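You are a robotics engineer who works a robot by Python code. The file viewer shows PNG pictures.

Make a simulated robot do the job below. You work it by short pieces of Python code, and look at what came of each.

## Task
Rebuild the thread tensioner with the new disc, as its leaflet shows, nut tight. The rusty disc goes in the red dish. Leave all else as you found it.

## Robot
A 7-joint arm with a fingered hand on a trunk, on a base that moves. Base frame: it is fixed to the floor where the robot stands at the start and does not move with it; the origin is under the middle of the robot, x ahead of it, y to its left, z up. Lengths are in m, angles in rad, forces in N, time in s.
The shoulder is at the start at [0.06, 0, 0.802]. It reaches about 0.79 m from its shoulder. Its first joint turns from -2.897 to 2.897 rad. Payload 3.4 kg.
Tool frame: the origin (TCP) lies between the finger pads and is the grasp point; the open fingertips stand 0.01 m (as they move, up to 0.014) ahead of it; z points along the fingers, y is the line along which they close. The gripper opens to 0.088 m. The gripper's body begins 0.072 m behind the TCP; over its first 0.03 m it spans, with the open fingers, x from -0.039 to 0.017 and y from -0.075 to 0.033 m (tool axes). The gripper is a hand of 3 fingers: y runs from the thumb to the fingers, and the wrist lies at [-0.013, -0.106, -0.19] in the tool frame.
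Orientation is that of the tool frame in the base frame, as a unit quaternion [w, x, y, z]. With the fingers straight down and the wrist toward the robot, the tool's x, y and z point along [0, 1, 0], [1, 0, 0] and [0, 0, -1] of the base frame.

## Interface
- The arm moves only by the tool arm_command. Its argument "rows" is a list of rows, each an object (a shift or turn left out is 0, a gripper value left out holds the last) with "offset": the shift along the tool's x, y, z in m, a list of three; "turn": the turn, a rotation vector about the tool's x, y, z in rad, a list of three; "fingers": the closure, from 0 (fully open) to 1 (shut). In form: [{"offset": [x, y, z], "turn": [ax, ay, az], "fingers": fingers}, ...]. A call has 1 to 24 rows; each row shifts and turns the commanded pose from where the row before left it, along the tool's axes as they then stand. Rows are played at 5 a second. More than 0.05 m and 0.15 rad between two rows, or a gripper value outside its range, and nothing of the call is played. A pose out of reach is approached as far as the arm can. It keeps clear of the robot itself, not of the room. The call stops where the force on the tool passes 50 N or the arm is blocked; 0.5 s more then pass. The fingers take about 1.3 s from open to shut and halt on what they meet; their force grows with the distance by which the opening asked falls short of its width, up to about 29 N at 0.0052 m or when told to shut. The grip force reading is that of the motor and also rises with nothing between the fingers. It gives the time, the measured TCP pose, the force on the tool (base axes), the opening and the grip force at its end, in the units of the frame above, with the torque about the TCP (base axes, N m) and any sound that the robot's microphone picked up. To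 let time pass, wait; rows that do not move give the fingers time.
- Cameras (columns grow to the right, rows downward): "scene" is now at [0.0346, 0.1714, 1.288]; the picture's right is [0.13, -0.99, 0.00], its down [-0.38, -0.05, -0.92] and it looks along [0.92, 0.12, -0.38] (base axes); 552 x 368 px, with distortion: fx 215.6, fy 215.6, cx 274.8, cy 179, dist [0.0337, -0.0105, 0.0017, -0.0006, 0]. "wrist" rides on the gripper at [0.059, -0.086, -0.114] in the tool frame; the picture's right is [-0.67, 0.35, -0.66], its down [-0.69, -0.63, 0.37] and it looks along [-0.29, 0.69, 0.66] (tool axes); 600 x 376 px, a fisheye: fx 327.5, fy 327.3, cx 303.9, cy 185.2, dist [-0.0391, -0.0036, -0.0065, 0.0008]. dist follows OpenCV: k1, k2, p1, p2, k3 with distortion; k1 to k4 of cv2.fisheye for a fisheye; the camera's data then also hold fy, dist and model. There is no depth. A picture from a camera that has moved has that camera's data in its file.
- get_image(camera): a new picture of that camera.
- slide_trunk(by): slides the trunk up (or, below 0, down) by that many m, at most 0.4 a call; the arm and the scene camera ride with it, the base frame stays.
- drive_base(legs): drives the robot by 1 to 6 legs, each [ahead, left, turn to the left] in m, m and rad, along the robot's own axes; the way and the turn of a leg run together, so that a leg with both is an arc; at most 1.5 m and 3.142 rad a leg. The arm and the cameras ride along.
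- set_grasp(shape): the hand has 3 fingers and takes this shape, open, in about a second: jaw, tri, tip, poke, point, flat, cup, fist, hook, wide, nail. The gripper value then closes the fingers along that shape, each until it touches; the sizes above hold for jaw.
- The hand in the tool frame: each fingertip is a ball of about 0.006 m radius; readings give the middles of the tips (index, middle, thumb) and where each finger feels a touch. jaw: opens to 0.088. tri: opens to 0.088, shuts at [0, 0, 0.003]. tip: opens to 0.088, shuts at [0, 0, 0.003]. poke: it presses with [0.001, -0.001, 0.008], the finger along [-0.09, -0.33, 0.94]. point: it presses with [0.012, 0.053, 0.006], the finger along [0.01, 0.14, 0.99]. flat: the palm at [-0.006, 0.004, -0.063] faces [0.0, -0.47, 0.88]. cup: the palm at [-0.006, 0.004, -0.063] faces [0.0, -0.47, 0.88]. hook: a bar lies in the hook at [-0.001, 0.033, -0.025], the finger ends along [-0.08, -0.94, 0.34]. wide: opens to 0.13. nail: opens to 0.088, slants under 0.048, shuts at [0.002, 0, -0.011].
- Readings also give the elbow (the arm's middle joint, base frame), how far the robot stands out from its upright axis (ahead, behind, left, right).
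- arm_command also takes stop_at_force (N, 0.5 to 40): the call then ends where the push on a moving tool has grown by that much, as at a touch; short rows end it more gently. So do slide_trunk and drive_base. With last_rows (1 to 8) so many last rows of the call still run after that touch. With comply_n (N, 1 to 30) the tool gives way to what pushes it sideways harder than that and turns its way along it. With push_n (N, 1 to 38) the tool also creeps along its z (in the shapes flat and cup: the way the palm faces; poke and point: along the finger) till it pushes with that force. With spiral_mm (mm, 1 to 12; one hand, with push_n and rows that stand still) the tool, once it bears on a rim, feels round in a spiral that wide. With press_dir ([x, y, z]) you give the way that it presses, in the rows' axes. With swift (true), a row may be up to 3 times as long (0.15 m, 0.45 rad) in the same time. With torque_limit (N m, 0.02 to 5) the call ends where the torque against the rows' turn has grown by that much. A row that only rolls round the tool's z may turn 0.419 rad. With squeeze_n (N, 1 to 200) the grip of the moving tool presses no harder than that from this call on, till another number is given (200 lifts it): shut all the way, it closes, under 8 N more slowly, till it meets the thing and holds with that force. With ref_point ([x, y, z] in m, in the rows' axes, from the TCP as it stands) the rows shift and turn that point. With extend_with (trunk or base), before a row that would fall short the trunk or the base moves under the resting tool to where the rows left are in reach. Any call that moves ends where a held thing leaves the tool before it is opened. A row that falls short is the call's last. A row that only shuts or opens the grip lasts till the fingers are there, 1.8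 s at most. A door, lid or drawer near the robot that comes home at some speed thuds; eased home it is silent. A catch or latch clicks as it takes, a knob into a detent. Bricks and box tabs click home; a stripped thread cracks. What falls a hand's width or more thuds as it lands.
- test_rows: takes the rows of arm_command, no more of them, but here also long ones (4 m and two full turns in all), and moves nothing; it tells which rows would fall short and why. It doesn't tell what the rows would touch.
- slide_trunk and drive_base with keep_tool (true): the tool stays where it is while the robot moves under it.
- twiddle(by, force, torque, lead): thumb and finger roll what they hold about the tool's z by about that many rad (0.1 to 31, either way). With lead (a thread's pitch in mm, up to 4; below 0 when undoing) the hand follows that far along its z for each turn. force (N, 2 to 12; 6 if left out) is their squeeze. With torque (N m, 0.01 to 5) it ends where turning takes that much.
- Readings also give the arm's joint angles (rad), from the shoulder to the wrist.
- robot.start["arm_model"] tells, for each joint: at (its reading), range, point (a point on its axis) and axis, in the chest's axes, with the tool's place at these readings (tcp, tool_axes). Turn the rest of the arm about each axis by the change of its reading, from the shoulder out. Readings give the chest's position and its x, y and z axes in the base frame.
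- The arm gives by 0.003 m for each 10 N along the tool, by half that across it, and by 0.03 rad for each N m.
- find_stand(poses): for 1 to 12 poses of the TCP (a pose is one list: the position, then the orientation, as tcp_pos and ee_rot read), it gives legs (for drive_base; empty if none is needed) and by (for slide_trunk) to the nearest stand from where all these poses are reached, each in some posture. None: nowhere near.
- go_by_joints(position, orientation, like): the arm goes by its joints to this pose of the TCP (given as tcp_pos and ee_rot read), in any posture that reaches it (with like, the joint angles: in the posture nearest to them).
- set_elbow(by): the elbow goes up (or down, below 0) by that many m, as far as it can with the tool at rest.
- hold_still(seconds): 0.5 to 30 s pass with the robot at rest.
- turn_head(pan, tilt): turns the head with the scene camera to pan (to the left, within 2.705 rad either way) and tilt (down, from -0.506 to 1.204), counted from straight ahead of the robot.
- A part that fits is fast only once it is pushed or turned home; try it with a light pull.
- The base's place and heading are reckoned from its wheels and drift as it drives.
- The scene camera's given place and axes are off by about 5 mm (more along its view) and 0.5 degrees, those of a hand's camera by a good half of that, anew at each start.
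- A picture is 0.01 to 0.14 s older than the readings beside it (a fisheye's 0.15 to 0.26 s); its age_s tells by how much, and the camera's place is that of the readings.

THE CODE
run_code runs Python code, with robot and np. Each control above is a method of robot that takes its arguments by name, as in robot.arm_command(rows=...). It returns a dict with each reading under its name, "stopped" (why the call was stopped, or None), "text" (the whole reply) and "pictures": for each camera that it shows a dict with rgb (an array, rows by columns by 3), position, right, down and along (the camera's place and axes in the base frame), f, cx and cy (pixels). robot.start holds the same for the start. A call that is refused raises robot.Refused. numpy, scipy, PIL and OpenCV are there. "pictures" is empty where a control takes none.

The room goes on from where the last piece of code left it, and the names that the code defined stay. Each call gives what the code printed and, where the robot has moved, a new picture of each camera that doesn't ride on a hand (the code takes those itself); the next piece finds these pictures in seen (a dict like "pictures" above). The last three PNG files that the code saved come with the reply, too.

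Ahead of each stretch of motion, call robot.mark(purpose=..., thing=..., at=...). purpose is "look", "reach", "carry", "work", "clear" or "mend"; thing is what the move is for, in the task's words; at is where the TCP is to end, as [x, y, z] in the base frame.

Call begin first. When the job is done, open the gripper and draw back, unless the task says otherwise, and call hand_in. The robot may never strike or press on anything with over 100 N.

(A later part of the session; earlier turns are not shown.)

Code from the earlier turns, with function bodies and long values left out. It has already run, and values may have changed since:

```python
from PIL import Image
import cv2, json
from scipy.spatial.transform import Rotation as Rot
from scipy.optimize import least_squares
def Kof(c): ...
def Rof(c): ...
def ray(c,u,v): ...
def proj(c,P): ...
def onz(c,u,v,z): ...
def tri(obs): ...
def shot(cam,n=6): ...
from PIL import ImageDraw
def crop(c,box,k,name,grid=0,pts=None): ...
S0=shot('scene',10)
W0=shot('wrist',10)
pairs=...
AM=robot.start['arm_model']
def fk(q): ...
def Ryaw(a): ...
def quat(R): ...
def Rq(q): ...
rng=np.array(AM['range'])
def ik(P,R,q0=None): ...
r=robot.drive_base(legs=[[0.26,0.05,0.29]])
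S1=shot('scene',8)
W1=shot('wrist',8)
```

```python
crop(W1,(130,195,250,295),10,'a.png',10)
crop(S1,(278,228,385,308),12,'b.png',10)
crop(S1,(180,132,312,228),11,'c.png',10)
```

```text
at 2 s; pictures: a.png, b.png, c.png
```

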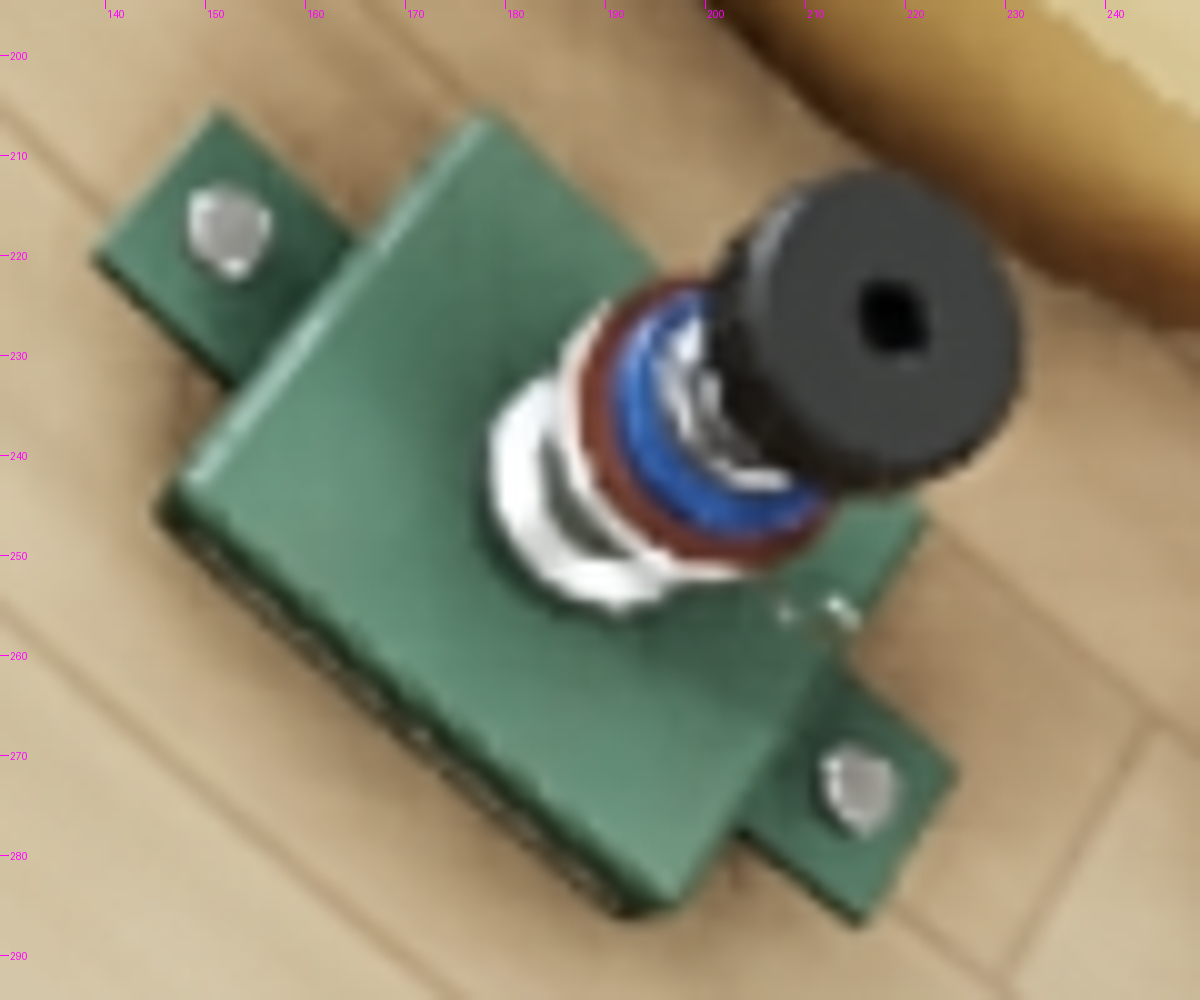

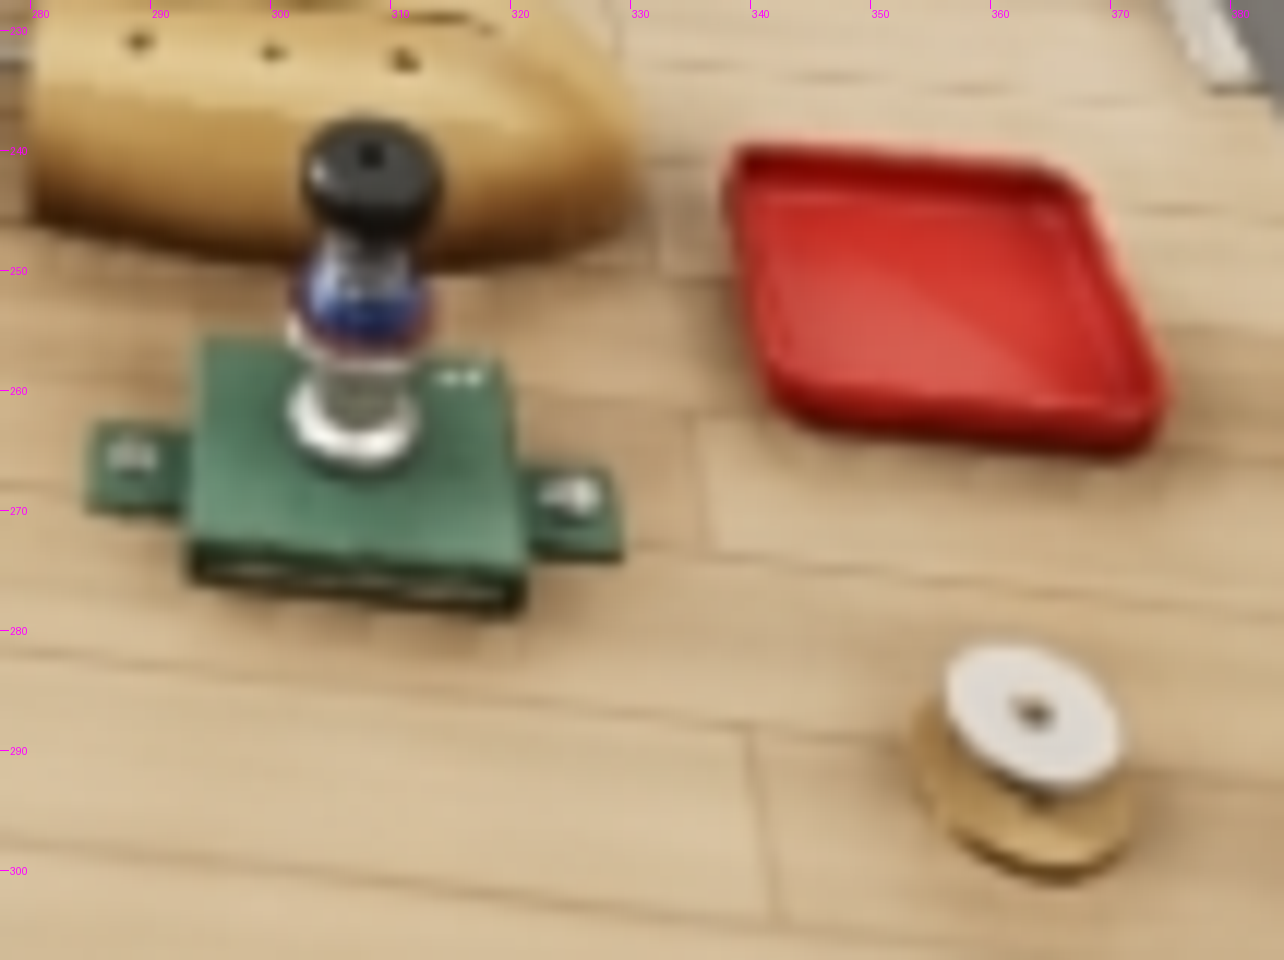

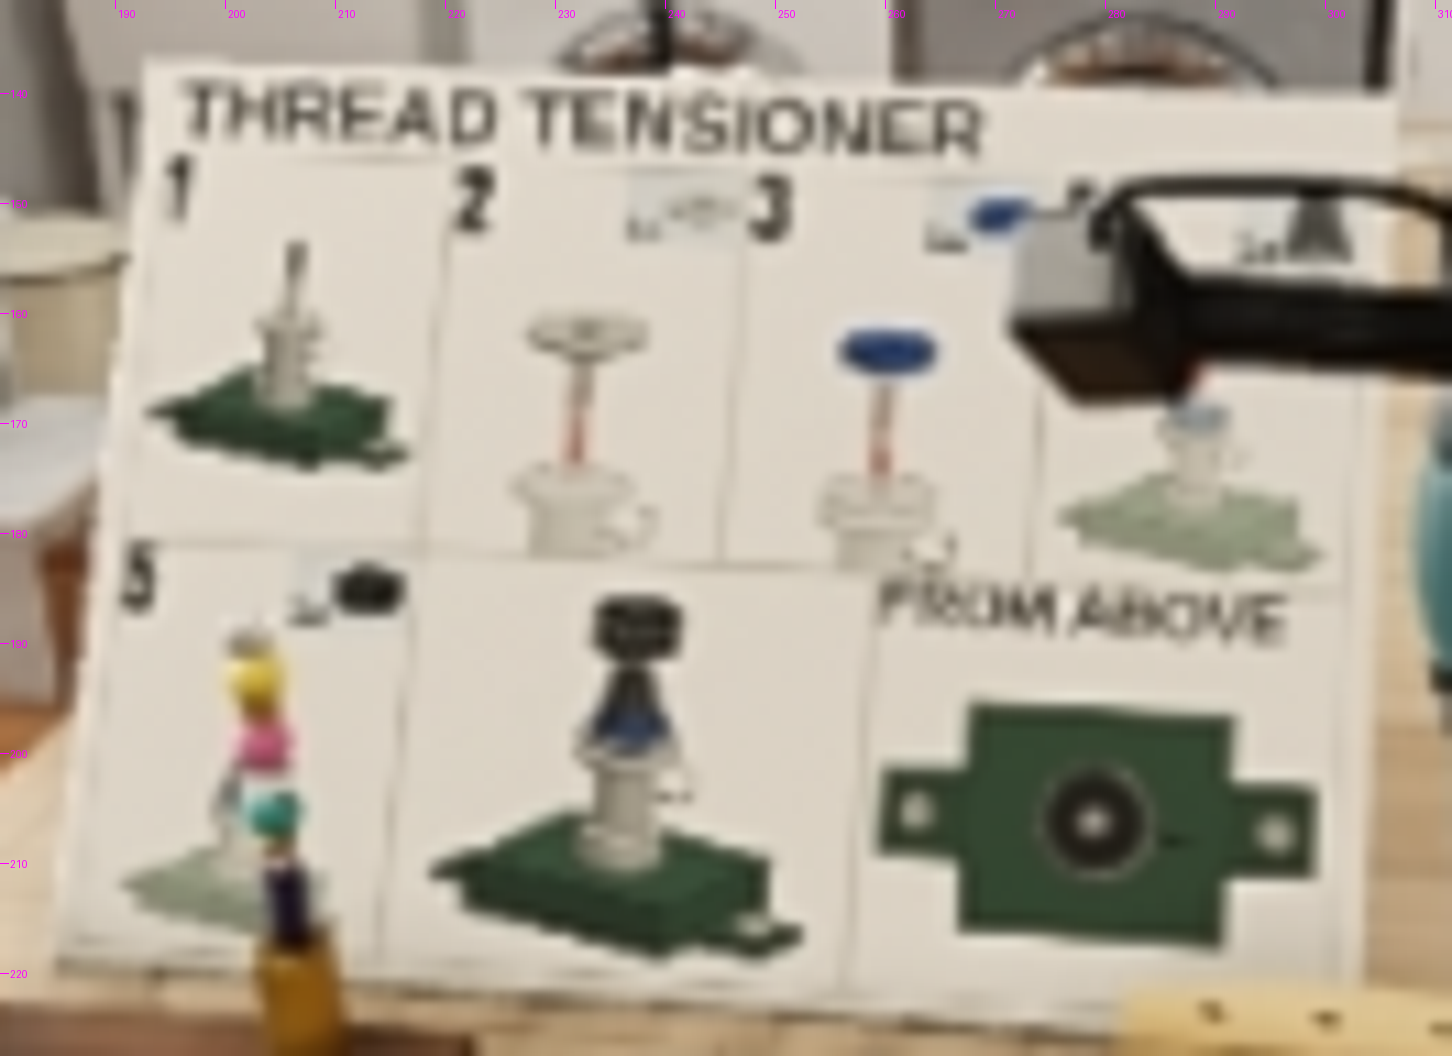

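```python
obs={'nut':[(S0,242,199.3),(W0,183,3.8),(S1,308.3,240.6),(W1,218.6,226.2)],
'disc':[(S0,281,222.2),(W0,216.7,108.3),(S1,363.5,286.7),(W1,252,351)],
'scrL':[(S0,228,222),(W0,134,30),(S1,288.5,265.4),(W1,152.4,217.3)],
'scrR':[(S0,257,219),(W0,182.5,61.7),(S1,325,268.7),(W1,215.4,273.2)],
'earRF':[(S0,259.5,222),(W0,183.3,71),(S1,329.3,274),(W1,215.5,287)],
'earLF':[(S0,226.5,225),(W0,124.5,33),(S1,284.5,270.2),(W1,138.7,220.5)],
'baseFL':[(S0,232.5,223.5),(W0,132,41),(S1,293,272),(W1,147.5,243)],
'baseFR':[(S0,253.5,222),(W0,168.5,64.5),(S1,321.7,274.7),(W1,196.8,285.3)],
'baseBL':[(S0,233.5,213.5),(W0,152.3,21.6),(S1,294,255.5),(W1,178.3,205.3)]}
for k,o in obs.items():
    for nm,ii in (('all',[0,1,2,3]),('S1W1',[2,3]),('W0W1',[1,3]),('S0S1',[0,2])):
        P,e=tri([o[i] for i in ii]);print(k,nm,P,np.round(e,4))
```

```text
nut all [0.6643 0.3637 0.9419] [0.0033 0.0048 0.0024 0.0012]
nut S1W1 [0.6611 0.3647 0.944 ] [0.0007 0.0007]
nut W0W1 [0.6681 0.3626 0.9365] [0.0019 0.0019]
nut S0S1 [0.6518 0.3623 0.9515] [0.0008 0.0008]
disc all [0.6455 0.2283 0.8743] [0.0034 0.0036 0.0007 0.0021]
disc S1W1 [0.6468 0.2284 0.8714] [0.0008 0.0008]
disc W0W1 [0.649  0.2262 0.8673] [0.0013 0.0013]
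disc S0S1 [0.6327 0.2288 0.8864] [0.0002 0.0002]
scrL all [0.6504 0.4102 0.8574] [0.0067 0.0064 0.0012 0.0013]
scrL S1W1 [0.6491 0.4099 0.8577] [0.0009 0.0009]
scrL W0W1 [0.6538 0.4081 0.8519] [0.0024 0.0024]
scrL S0S1 [0.6333 0.4074 0.8724] [0.0022 0.0022]
scrR all [0.6773 0.3185 0.8589] [0.0031 0.0044 0.002  0.0018]
scrR S1W1 [0.6756 0.3202 0.8599] [0. 0.]
scrR W0W1 [0.6815 0.3176 0.851 ] [0.0017 0.0017]
scrR S0S1 [0.6682 0.318  0.8678] [0.0013 0.0013]
earRF all [0.6688 0.3063 0.8544] [0.0028 0.0041 0.0011 0.001 ]
earRF S1W1 [0.6676 0.3073 0.8552] [0. 0.]
earRF W0W1 [0.6723 0.3048 0.8482] [0.0015 0.0015]
earRF S0S1 [0.6609 0.3065 0.8619] [0. 0.]
earLF all [0.6359 0.4142 0.8537] [0.0043 0.0056 0.0029 0.0008]
earLF S1W1 [0.6354 0.4153 0.8516] [0.0011 0.0011]
earLF W0W1 [0.6388 0.4129 0.8489] [0.0026 0.0026]
earLF S0S1 [0.6179 0.4098 0.8699] [0. 0.]
baseFL all [0.6253 0.3879 0.8679] [0.0055 0.0064 0.0021 0.0007]
baseFL S1W1 [0.625  0.389  0.8664] [0.0007 0.0007]
baseFL W0W1 [0.6298 0.3872 0.8589] [0.0023 0.0023]
baseFL S0S1 [0.6061 0.3839 0.886 ] [0.0003 0.0003]
baseFR all [0.6452 0.3224 0.8676] [0.0033 0.0039 0.0001 0.0016]
baseFR S1W1 [0.6454 0.3231 0.8667] [0.0007 0.0007]
baseFR W0W1 [0.6488 0.3219 0.86  ] [0.0012 0.0012]
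baseFR S0S1 [0.6342 0.321  0.8784] [0.0002 0.0002]
baseBL all [0.6791 0.4032 0.8708] [0.006  0.007  0.0037 0.0016]
baseBL S1W1 [0.6797 0.4057 0.8673] [0.0009 0.0009]
baseBL W0W1 [0.6869 0.4041 0.8585] [0.0026 0.0026]
baseBL S0S1 [0.6497 0.3954 0.8956] [0.0014 0.0014]
at 2 s; pictures: none, as the robot has not moved
```

```python
LOG=[]
last=r
def pose(r=None):
    r=last if r is None else r
    return np.array(r['tcp_pos'],float),Rq(r['ee_rot'])
def brief(r):
    P,R=pose(r); 
    print('t',r['clock'],'tcp',P,'yaw %.1f'%np.degrees(np.arctan2(R[1,1],R[0,1])),'z',R[:,2],'F',r['force'],'M',r['moment'],'w',r['gripper_width'],'gf',r['grip_force'],'stopped',r['stopped'])
    print('   tips',r['fingertips'],{k:v for k,v in r.items() if k not in robot.start and k!='pictures'})
def rows_for(P0,R0,Ps,Rs,fs=None):
    rows=[];p=P0;R=R0
    for i,(a,b) in enumerate(zip(Ps,Rs)):
        row={'offset':[float(x) for x in R.T@(a-p)],'turn':[float(x) for x in Rot.from_matrix(R.T@b).as_rotvec()]}
        if fs is not None and fs[i] is not None: row['fingers']=float(fs[i])
        rows.append(row);p=a;R=b
    return rows
def path(P0,R0,wps,R1,step=0.03,rstep=0.12,rad=0.02,nmin=1,rspan=(0,1)):
    pts=[np.array(P0,float)]+[np.array(w,float) for w in wps]
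    dense=[pts[0]]
    for i in range(1,len(pts)-1):
        a,b,c=pts[i-1],pts[i],pts[i+1]
        ra=min(rad,np.linalg.norm(b-a)*(0.9 if i==1 else .5));rc=min(rad,np.linalg.norm(c-b)*(0.9 if i==len(pts)-2 else .5))
        s=b+(a-b)/np.linalg.norm(a-b)*ra;e=b+(c-b)/np.linalg.norm(c-b)*rc
        for t in np.linspace(0,1,12): dense.append((1-t)**2*s+2*t*(1-t)*b+t*t*e)
    dense.append(pts[-1]);dense=np.array(dense)
    L=np.r_[0,np.cumsum(np.linalg.norm(np.diff(dense,axis=0),axis=1))]
    rv=Rot.from_matrix(R0.T@R1).as_rotvec()
    n=int(max(nmin,np.ceil(1.25*L[-1]/step),np.ceil(1.25*np.linalg.norm(rv)/rstep/(rspan[1]-rspan[0]))))
    n=min(n,24)
    t=np.arange(1,n+1)/n; s=0.5*t+0.5*(3*t*t-2*t**3)
    Ps=[np.array([np.interp(x*L[-1],L,dense[:,k]) for k in range(3)]) for x in s]
    Rs=[R0@Rot.from_rotvec(rv*np.clip((x-rspan[0])/(rspan[1]-rspan[0]),0,1)).as_matrix() for x in s]
    return Ps,Rs
def act(rows,**kw):
    global last
    r=robot.arm_command(rows=rows,**kw); last=r; LOG.append((rows,kw,{k:v for k,v in r.items() if k!='pictures'})); brief(r); return r
def go(wps,R1=None,fingers=None,step=0.03,rstep=0.12,rad=0.02,nmin=1,rspan=(0,1),fat=0,**kw):
    P0,R0=pose(); R1=R0 if R1 is None else R1
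    if np.ndim(wps[0])==0: wps=[wps]
    Ps,Rs=path(P0,R0,wps,R1,step,rstep,rad,nmin,rspan)
    fs=[None]*len(Ps)
    if fingers is not None: fs[min(int(fat*len(Ps)),len(Ps)-1)]=fingers
    return act(rows_for(P0,R0,Ps,Rs,fs),**kw)
V={}
def look(name,n=6):
    c=shot('wrist',n); c['tcp'],c['Rt']=pose(); c['tips']=np.array(last['fingertips']); V[name]=c; return c
W1['tcp'],W1['Rt']=pose(r);W1['tips']=np.array(r['fingertips']);V['w1']=W1
robot.mark(purpose='reach',thing='nut',at=[0.655,0.362,1.02])
last=robot.set_grasp(shape='tip');brief(last)
go([0.655,0.362,1.02],Ryaw(58),fingers=0.4)
c=look('w2')
Image.fromarray(c['rgb']).resize((1800,1128),Image.BICUBIC).save('a.png')
print(last['text'])
```

```text
t 2.9 tcp [0.6089 0.3421 1.0692] yaw 17.0 z [ 0.0004 -0.0028 -1.    ] F [-0.7, -0.8, 0.4] M [0.0, -0.02, 0.01] w 0.0859 gf 0.2 stopped None
   tips [[0.0002, 0.0485, 0.0018], [-0.0072, -0.0022, -0.038], [-0.0001, -0.0497, 0.0012]] {}
t 5.0 tcp [0.654  0.3641 1.0204] yaw 58.1 z [ 0.0049  0.0027 -1.    ] F [0.4, 0.4, -0.3] M [0.01, -0.02, 0.0] w 0.0555 gf 0.0 stopped None
   tips [[-0.0012, 0.0312, 0.0041], [-0.0067, -0.0029, -0.0402], [0.0, -0.0327, 0.0034]] {"joints allow a turn about the tool's z of": [1.571, -0.524]}
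clock: 5.0
tcp_pos: [0.654, 0.3641, 1.0204]
ee_rot: [0.002, 0.275, 0.961, 0.002]
force: [0.4, 0.4, -0.3]
moment: [0.01, -0.02, 0.0]
gripper_width: 0.0555
grip_force: 0.0
shape: tip
fingertips: [[-0.0012, 0.0312, 0.0041], [-0.0067, -0.0029, -0.0402], [0.0, -0.0327, 0.0034]]
joint angles: [-0.143, 0.152, 0.058, 1.011, 0.298, 1.403, -0.48]
elbow: [0.3714, 0.1375, 1.0543]
joints allow a turn about the tool's z of: [1.571, -0.524]
trunk travel left (down, up): [-0.275, 0.315]
robot x, y, heading: [0.2497, 0.0837, 0.296]
stands out: [0.508, 0.255, 0.279, 0.255]
chest position: [0.2467, 0.0875, 0.8017]
chest axes: [[0.9564, 0.2922, 0.0004], [-0.2922, 0.9564, -0.0007], [-0.0005, 0.0005, 1.0]]
head pan, tilt: [0.129, 0.393]
at 5 s; pictures: scene, a.png
```

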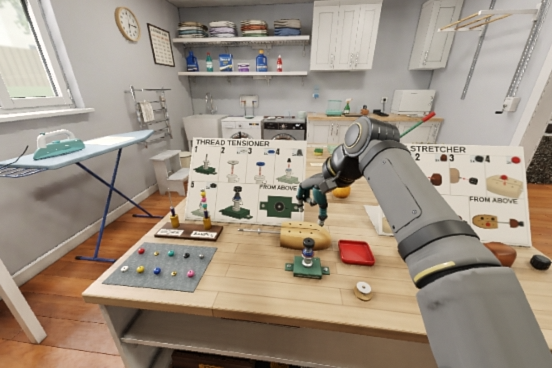

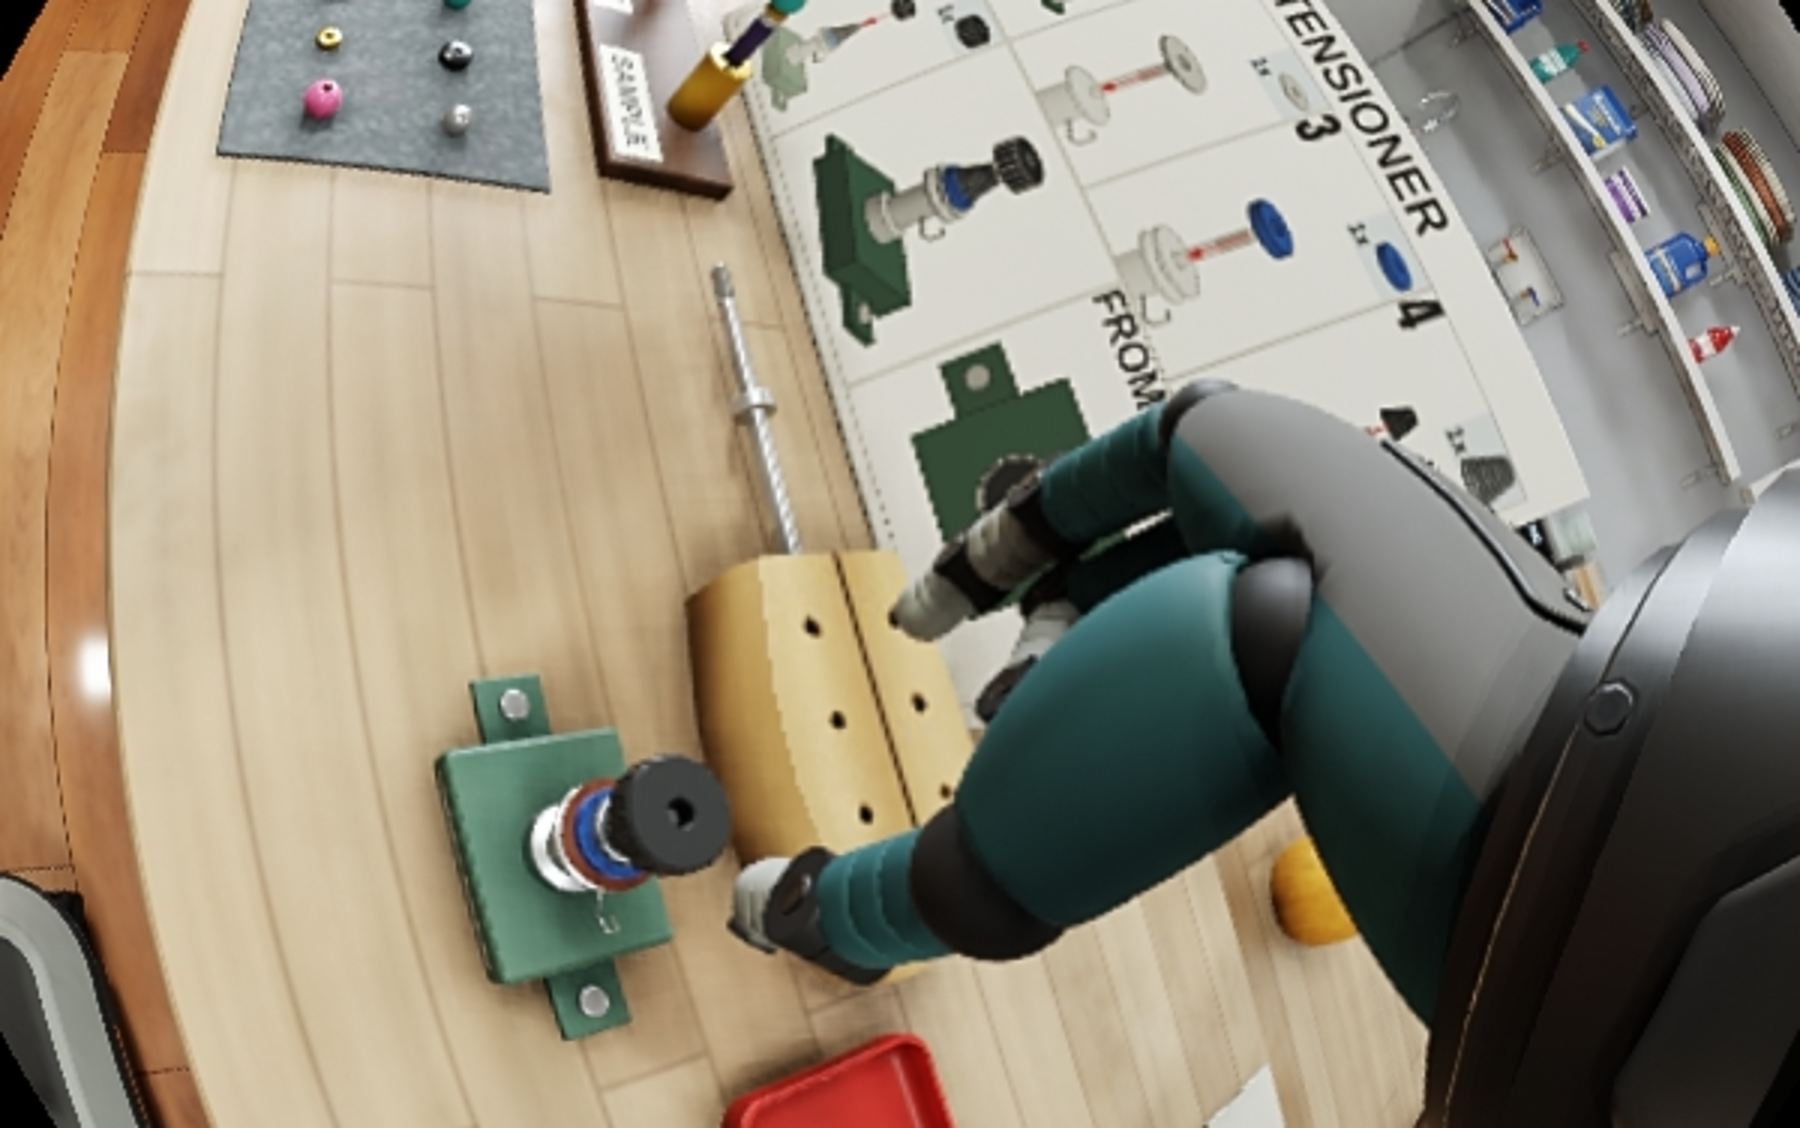

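```python
def view(c,T,half,name=None,size=900,aspect=1.0,pts=None,circles=None):
    # upright virtual pinhole view aimed at T; half = half height in m at T
    o=np.array(c['position'],float);a=np.array(T)-o;D=np.linalg.norm(a);a/=D
    rt=np.cross(a,[0,0,1.]);rt/=np.linalg.norm(rt);dn=np.cross(a,rt)
    H=size;Wd=int(size*aspect);k=2*half/H
    u,v=np.meshgrid((np.arange(Wd)-Wd/2)*k,(np.arange(H)-H/2)*k)
    P=o+D*a+u[...,None]*rt+v[...,None]*dn
    uv=proj(c,P.reshape(-1,3)).reshape(H,Wd,2).astype(np.float32)
    im=cv2.remap(c['rgb'],uv[...,0],uv[...,1],cv2.INTER_CUBIC)
    im=Image.fromarray(im);d=ImageDraw.Draw(im)
    def pp(X):
        q=np.atleast_2d(X)-o;return np.stack([(q@rt)/(q@a)*D/k+Wd/2,(q@dn)/(q@a)*D/k+H/2],1)
    if pts is not None:
        for x,y in pp(np.array(pts)): d.ellipse([x-3,y-3,x+3,y+3],fill=(255,0,255))
    if circles is not None:
        for C,rr in circles:
            t=np.linspace(0,2*np.pi,48,endpoint=False)
            for x,y in pp(np.array(C)+rr*np.stack([np.cos(t),np.sin(t),0*t],1)): d.ellipse([x-1.2,y-1.2,x+1.2,y+1.2],fill=(0,255,0))
    if name: im.save(name)
    return im
c=V['w2']
o,d=ray(c,365,55)
view(c,o+d*0.4,0.12,'a.png',size=1100,aspect=1.4)
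view(c,[0.662,0.364,0.90],0.055,'b.png',size=1000,aspect=1.3)
crop(c,(135,215,255,355),8,'c.png',10)
```

```text
at 5 s; pictures: a.png, b.png, c.png
```

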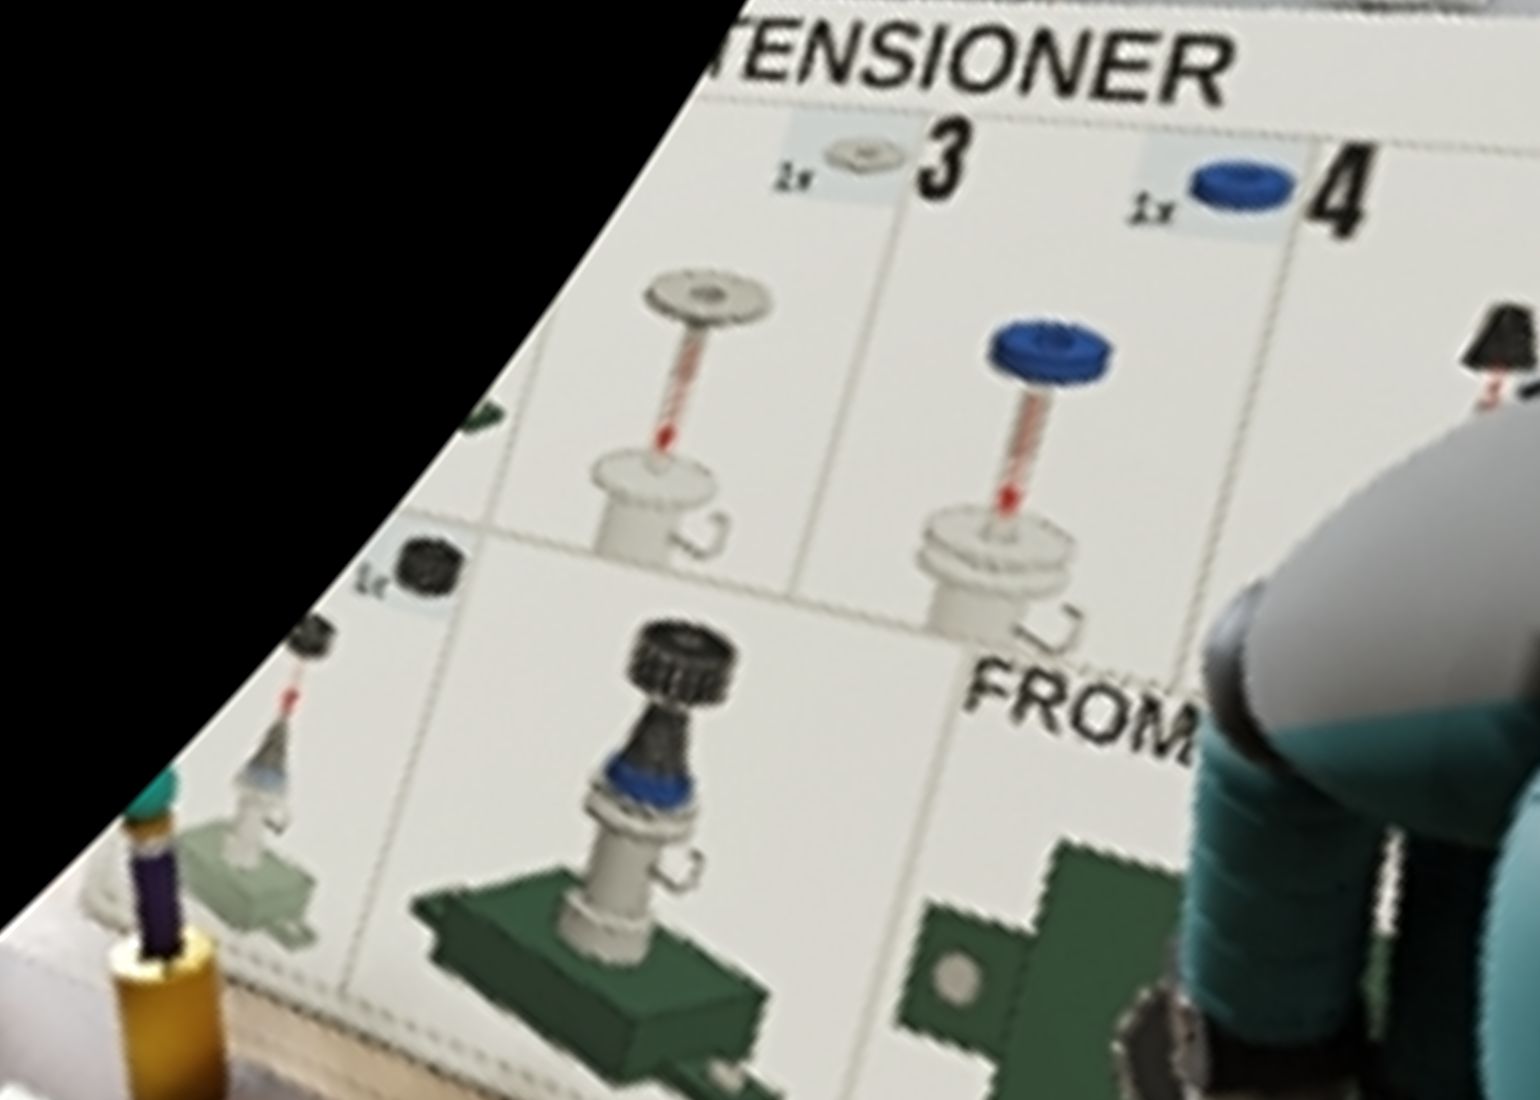

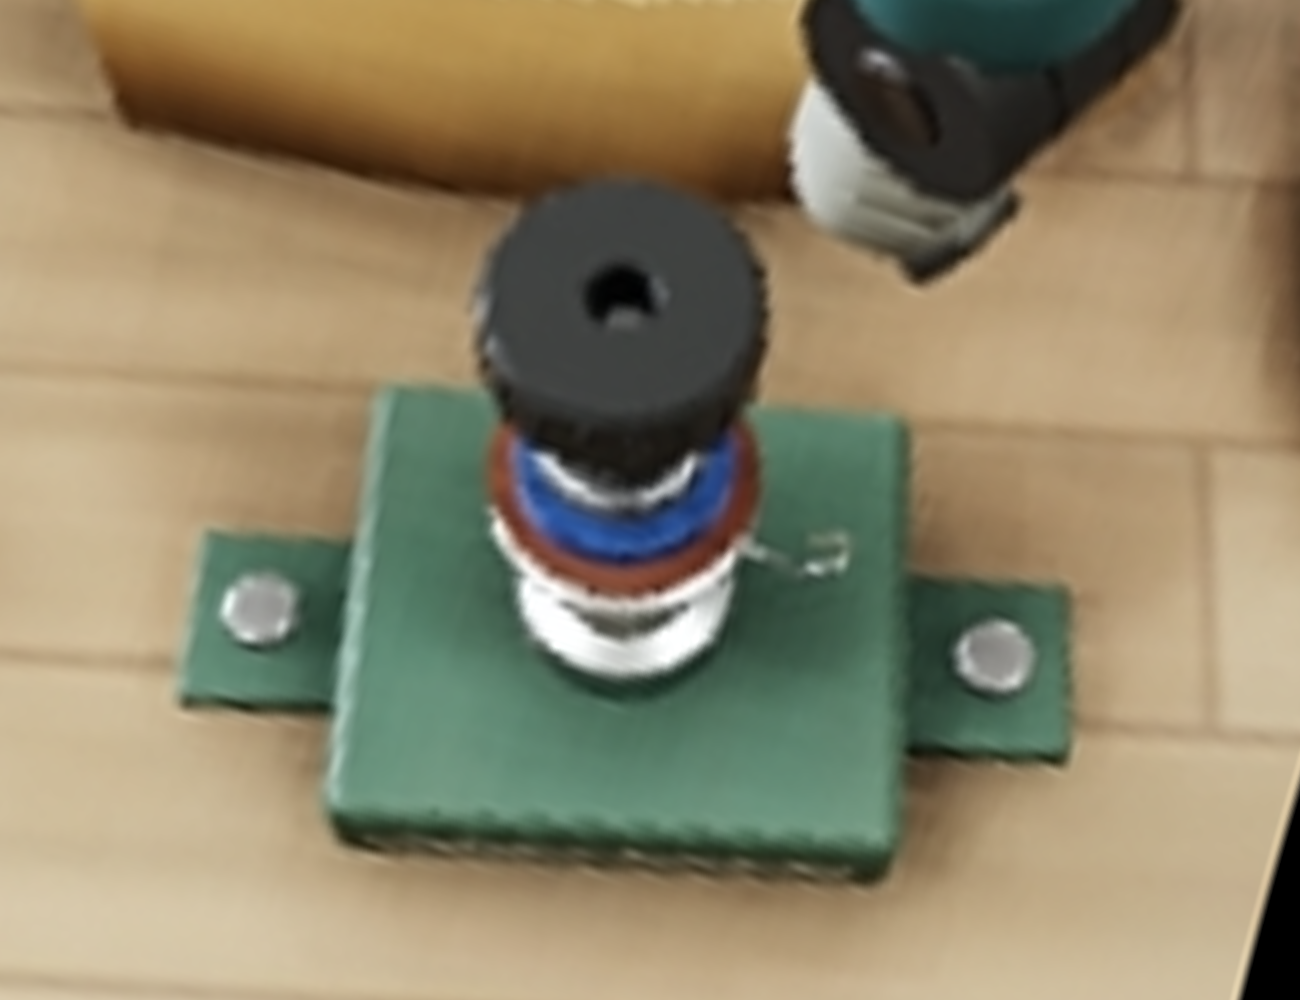

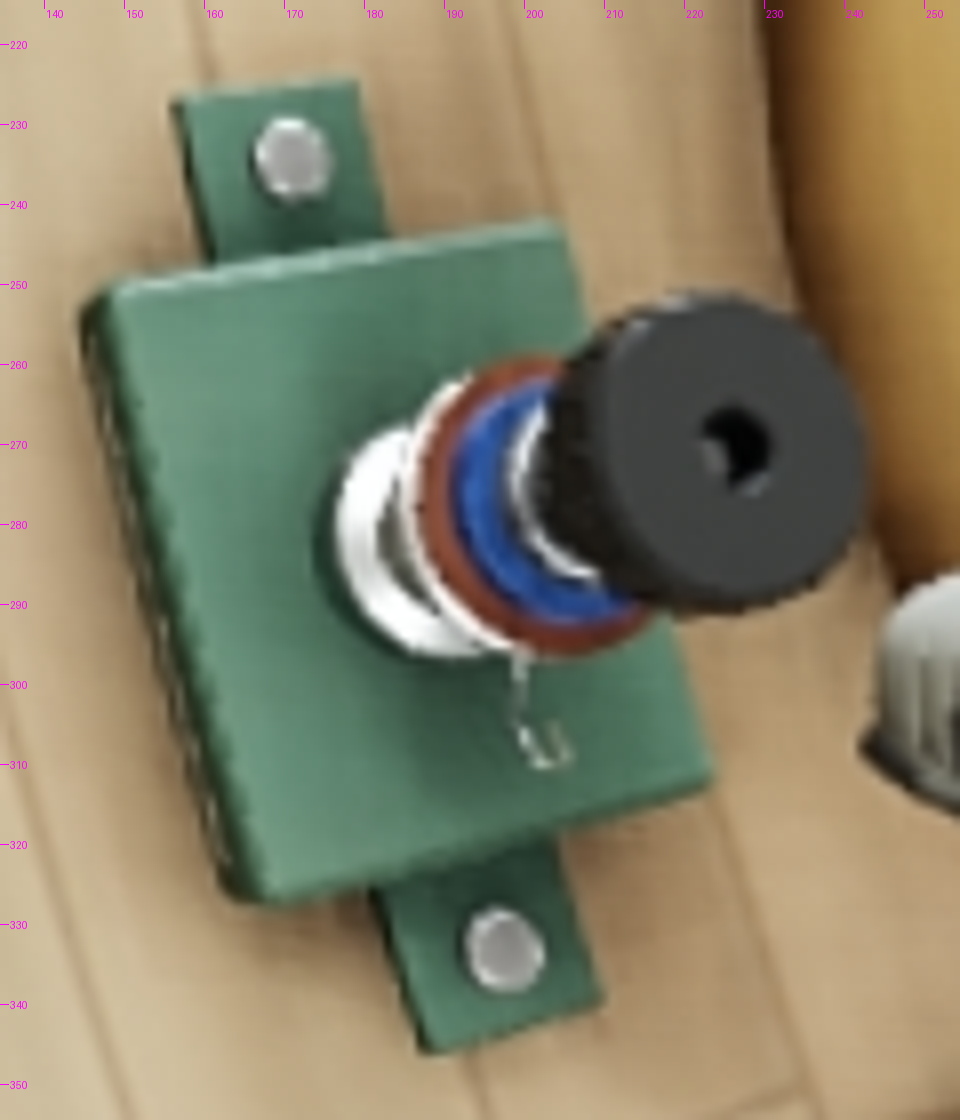

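```python
def blob(c,u,v,rad=4,dark=True):
    g=c['rgb'].astype(float).mean(2)
    for it in range(4):
        yy,xx=np.mgrid[int(round(v))-rad:int(round(v))+rad+1,int(round(u))-rad:int(round(u))+rad+1]
        p=g[yy,xx]; p=-p if dark else p
        ring=np.r_[p[0],p[-1],p[:,0],p[:,-1]]
        w=np.clip(p-(np.median(ring)+0.4*(p.max()-np.median(ring))),0,None)*(np.hypot(xx-u,yy-v)<=rad)
        u,v=(w*xx).sum()/w.sum(),(w*yy).sum()/w.sum()
    return u,v
w1,w2=V['w1'],V['w2']
OBS={'scrL':{'w1':(152.4,217.3),'w2':(171.1,234.2)},'scrR':{'w1':(215.4,273.2),'w2':(197.5,333.2)},
'nut':{'w1':(218.6,226.2),'w2':(226.5,270.4)},
'earRF':{'w1':(215.5,287),'w2':(188,346.3)},'earRB':{'w1':(225.5,271.7),'w2':(210,339.5)},'earLB':{'w1':(151.5,205),'w2':(179,224)},
'h1':{'w1':blob(w1,209.5,148.5),'w2':blob(w2,270.3,208.3)},'h2':{'w1':blob(w1,229,168),'w2':blob(w2,279,239.7)},'h3':{'w1':blob(w1,248.6,187),'w2':blob(w2,288.3,271)},
'h5':{'w1':blob(w1,244.5,149),'w2':blob(w2,306,234)},
'lfscr':{'w1':blob(w1,212.8,47,6,False),'w2':blob(w2,325.3,125,6,False)},
'bead':{'w1':blob(w1,18,51.5,6),'w2':blob(w2,151.5,18,6)},
'mat':{'w1':(67,71),'w2':(183,63.5)}}
for k,o in OBS.items():
    P,e=tri([(V[n],*uv) for n,uv in o.items()]);print(k,P,np.round(e,4),o)
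for n in ('w1','w2'):
    c=V[n];print(c['Rt'].T@(c['position']-c['tcp']),(c['Rt'].T@Rof(c)).T)
c=w2
crop(c,(225,150,375,335),6,'a.png',10,pts=proj(c,c['tcp']+c['tips']@c['Rt'].T))
```

```text
scrL [0.6437 0.4076 0.8715] [0. 0.] {'w1': (152.4, 217.3), 'w2': (171.1, 234.2)}
scrR [0.6685 0.323  0.875 ] [0.0006 0.0006] {'w1': (215.4, 273.2), 'w2': (197.5, 333.2)}
nut [0.6562 0.3645 0.9527] [0.0001 0.0001] {'w1': (218.6, 226.2), 'w2': (226.5, 270.4)}
earRF [0.6608 0.3108 0.8711] [0.0008 0.0008] {'w1': (215.5, 287), 'w2': (188, 346.3)}
earRB [0.6786 0.3178 0.8777] [0.0008 0.0008] {'w1': (225.5, 271.7), 'w2': (210, 339.5)}
earLB [0.6514 0.4195 0.8688] [0. 0.] {'w1': (151.5, 205), 'w2': (179, 224)}
h1 [0.7236 0.4367 0.9119] [0.0007 0.0007] {'w1': (np.float64(209.3990989506071), np.float64(148.47678698972584)), 'w2': (np.float64(270.23911137768755), np.float64(208.69396511949796))}
h2 [0.7311 0.4077 0.9134] [0.0006 0.0006] {'w1': (np.float64(228.91821356368317), np.float64(168.13802609814374)), 'w2': (np.float64(278.8465831708815), np.float64(239.74622800224313))}
h3 [0.7387 0.3792 0.9151] [0.0004 0.0004] {'w1': (np.float64(248.45717975623538), np.float64(187.16320929857133)), 'w2': (np.float64(288.27727603031246), np.float64(271.07437973632307))}
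h5 [0.765  0.4187 0.9133] [0.0009 0.0009] {'w1': (np.float64(244.29890880748246), np.float64(149.10405300077943)), 'w2': (np.float64(305.8824108953926), np.float64(234.06444508838018))}
lfscr [0.7994 0.5575 0.9249] [0.0017 0.0017] {'w1': (np.float64(212.51020115457706), np.float64(46.82093298433073)), 'w2': (np.float64(325.35345495891266), np.float64(125.19032852688339))}
bead [0.568  0.6702 0.864 ] [0.0015 0.0015] {'w1': (np.float64(18.241918417329483), np.float64(54.119520633448666)), 'w2': (np.float64(150.44846090780354), np.float64(20.636580457628384))}
mat [0.628  0.6143 0.8665] [0.0008 0.0008] {'w1': (67, 71), 'w2': (183, 63.5)}
[ 0.0589 -0.0856 -0.1162] [[-0.6701  0.3469 -0.6563]
 [-0.685  -0.6295  0.3669]
 [-0.286   0.6954  0.6593]]
[ 0.0594 -0.0855 -0.1159] [[-0.6707  0.3472 -0.6556]
 [-0.6845 -0.6301  0.3666]
 [-0.2858  0.6945  0.6602]]
at 5 s; pictures: a.png
```

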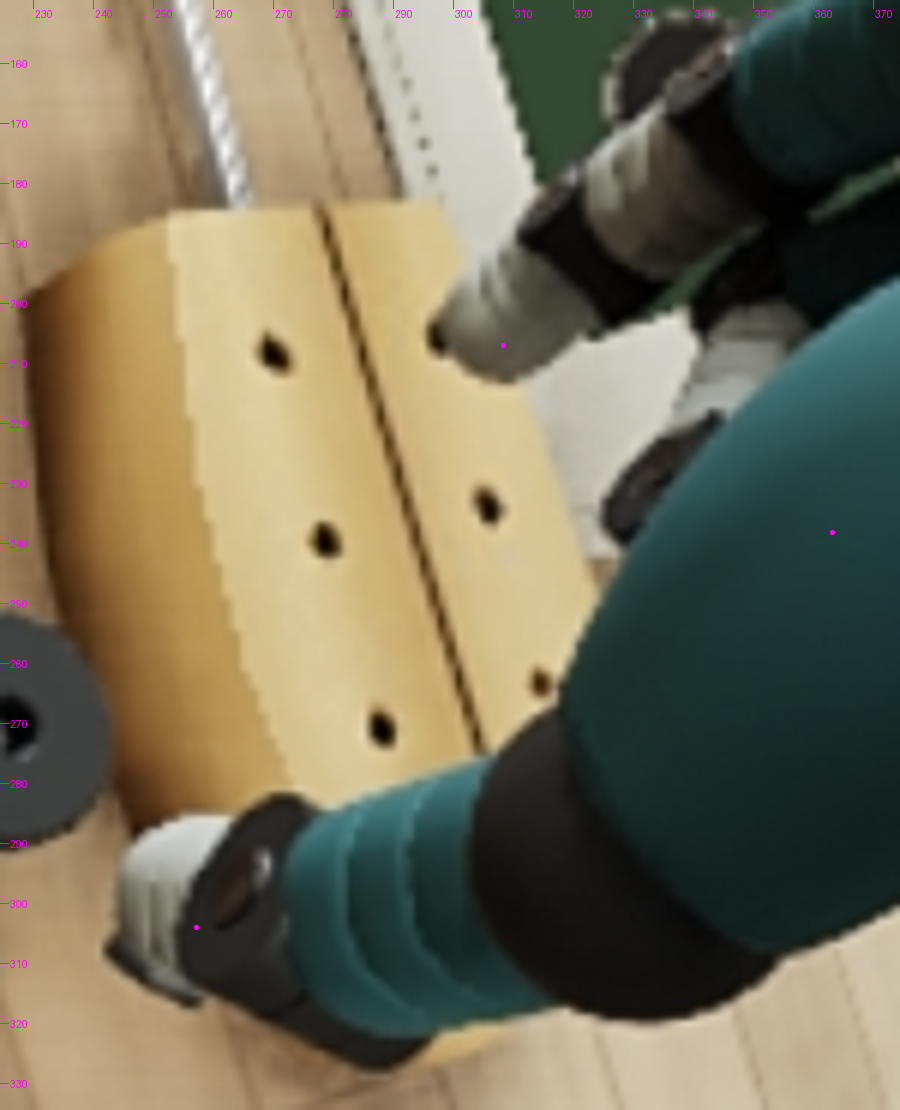

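```python
V['s0']=S0;V['s1']=S1;V['w0']=W0
W0['tcp'],W0['Rt']=pose(robot.start)
for k,o in obs.items():
    if k in OBS or k=='disc':
        OBS.setdefault(k,{})
        for n,(cc,u,v) in zip(('s0','w0','s1','w1'),o): OBS[k].setdefault(n,(u,v))
OBS['bead'].pop('w1');OBS['bead'].pop('w2');OBS.pop('bead')
OBS['h1']['s1']=blob(S1,289,231,2);OBS['h2']['s1']=blob(S1,300,231.8,2);OBS['h3']['s1']=blob(S1,311,232.7,2)
OBS['h3']['w0']=blob(W0,201,5,3)
OBS['lfscr']['s1']=(262.8,205.3);OBS['lfscr']['s0']=(204.5,184.7)
OBS['mat']['s1']=(217,247.3);OBS['mat']['s0']=(168.3,221)
TIPOBS=[('w2',0,(308.5,202)),('w2',2,(259,300))]
def adj(c,dx,stand0=None):
    c2={k:v for k,v in c.items()};R=Rof(c);p=np.array(c['position'])+R@dx[:3];R=R@Rot.from_rotvec(dx[3:6]).as_matrix()
    if stand0 is not None:
        Q=Rot.from_rotvec([0,0,stand0[2]]).as_matrix();p=Q@p+[stand0[0],stand0[1],0];R=Q@R
    c2['position']=p;c2['right'],c2['down'],c2['along']=R.T;return c2
CAL=np.zeros(15)
def BA(show=True,tipw=1.5):
    global CAL,PTS,PE
    names=list(OBS);vs=sorted({n for o in OBS.values() for n in o})
    X0=np.array([tri([(V[n],*uv) for n,uv in OBS[k].items()])[0] for k in names])
    def cams(x):
        out={}
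        for j,n in enumerate(vs):
            e=x[15+6*j:21+6*j]
            out[n]=adj(V[n],(x[0:6] if n[0]=='w' else x[6:12])+e,x[12:15] if n in('w0','s0') else None)
        return out
    nv=15+6*len(vs)
    def f(x):
        C=cams(x);X=x[nv:].reshape(-1,3);res=[]
        for n in vs:
            ii=[i for i,k in enumerate(names) if n in OBS[k]]
            res.append(((proj(C[n],X[ii])-np.array([OBS[names[i]][n] for i in ii]))/0.4).ravel())
        for n,i,uv in TIPOBS: res.append(((proj(adj(V[n],x[:6]),V[n]['tcp']+V[n]['Rt']@V[n]['tips'][i])[0]-uv)/tipw))
        res.append(x[:15]/np.array([.002]*3+[.004]*3+[.004,.004,.007]+[.007]*3+[.004,.004,.005]))
        res.append((x[15:nv].reshape(-1,6)/np.array([.0003]*3+[.0012]*3)).ravel())
        return np.concatenate(res)
    s=least_squares(f,np.r_[CAL,np.zeros(nv-15),X0.ravel()],loss='soft_l1',f_scale=2,x_scale=0.001)
    cov=np.linalg.inv(s.jac.T@s.jac);sd=np.sqrt(np.diag(cov))
    CAL=s.x[:15];PTS=dict(zip(names,s.x[nv:].reshape(-1,3)));PE={n:s.x[15+6*j:21+6*j] for j,n in enumerate(vs)}
    if show:
        print('cost',s.cost,len(s.fun));print('wrist',CAL[:6],sd[:6]);print('scene',CAL[6:12],'base',CAL[12:])
        C=cams(s.x)
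        for i,k in enumerate(names): print(k,PTS[k],sd[nv+3*i:nv+3*i+3],{n:round(float(np.linalg.norm(proj(C[n],PTS[k])[0]-uv)),1) for n,uv in OBS[k].items()})
def cal(c):
    if isinstance(c,str): c=V[c]
    return adj(c,CAL[:6] if c['model']=='fisheye' else CAL[6:12])
BA()
```

```text
cost 27.383364676131137 145
wrist [-0.0007  0.0008 -0.0055  0.0013  0.002  -0.0008] [0.0007 0.0009 0.0017 0.0031 0.003  0.003 ]
scene [ 0.0006  0.0015  0.0062 -0.0036  0.0022  0.0026] base [ 0.0003 -0.0015  0.0065]
scrL [0.6461 0.4096 0.8586] [0.0013 0.001  0.003 ] {'w1': 0.0, 'w2': 0.1, 's0': 1.5, 'w0': 0.4, 's1': 0.2}
scrR [0.6742 0.32   0.8585] [0.0016 0.0009 0.0032] {'w1': 0.3, 'w2': 0.2, 's0': 0.5, 'w0': 0.2, 's1': 0.3}
nut [0.6602 0.3644 0.9427] [0.0014 0.0007 0.0024] {'w1': 0.2, 'w2': 0.2, 's0': 0.1, 'w0': 0.2, 's1': 0.3}
earRF [0.6657 0.3072 0.8548] [0.0015 0.001  0.0032] {'w1': 0.4, 'w2': 0.4, 's0': 0.3, 'w0': 0.3, 's1': 0.1}
earRB [0.6862 0.3143 0.8591] [0.0026 0.001  0.0052] {'w1': 0.6, 'w2': 0.4}
earLB [0.6542 0.4221 0.856 ] [0.0016 0.0012 0.0038] {'w1': 0.0, 'w2': 0.0}
h1 [0.7313 0.4408 0.9002] [0.0023 0.0014 0.0032] {'w1': 0.2, 'w2': 0.2, 's1': 0.2}
h2 [0.7407 0.4105 0.8999] [0.0025 0.0012 0.0033] {'w1': 0.2, 'w2': 0.2, 's1': 0.3}
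h3 [0.7513 0.3804 0.8988] [0.0024 0.001  0.0031] {'w1': 0.1, 'w2': 0.4, 's1': 0.2, 'w0': 0.3}
h5 [0.7766 0.4222 0.9003] [0.0033 0.0015 0.0037] {'w1': 0.3, 'w2': 0.3}
lfscr [0.8088 0.5667 0.9167] [0.0035 0.0028 0.0034] {'w1': 0.5, 'w2': 0.6, 's1': 0.1, 's0': 0.3}
mat [0.6282 0.6244 0.8571] [0.0016 0.0028 0.0033] {'w1': 0.2, 'w2': 0.1, 's1': 0.2, 's0': 0.3}
disc [0.6422 0.2296 0.8745] [0.0016 0.0014 0.0032] {'s0': 0.3, 'w0': 0.1, 's1': 0.2, 'w1': 0.1}
at 5 s; pictures: none, as the robot has not moved
```

```python
robot.mark(purpose='reach',thing='nut',at=[0.660,0.3644,0.962])
go([0.660,0.3644,0.962],Ryaw(58),fingers=0.5,step=0.02)
c=look('w3')
crop(c,(150,170,350,376),6,'a.png',10,pts=np.r_[proj(cal(c),c['tcp']+c['tips']@c['Rt'].T),proj(cal(c),[PTS[k] for k in ('nut','scrL','scrR','earLB')])])
view(cal(c),[0.660,0.3644,0.915],0.045,'b.png',size=1000,aspect=1.3)
crop(c,(0,0,600,376),3,'c.png',20,pts=proj(cal(c),list(PTS.values())))
```

```text
t 6.9 tcp [0.6598 0.3621 0.963 ] yaw 58.1 z [ 0.  0. -1.] F [-1.0, 0.4, -0.1] M [0.03, -0.01, -0.01] w 0.0423 gf 0.0 stopped None
   tips [[-0.0001, 0.0283, 0.0036], [-0.0062, -0.0031, -0.0388], [0.0004, -0.0279, 0.0031]] {"joints allow a turn about the tool's z of": [1.92, -1.047]}
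at 7 s; pictures: scene, a.png, b.png, c.png
```

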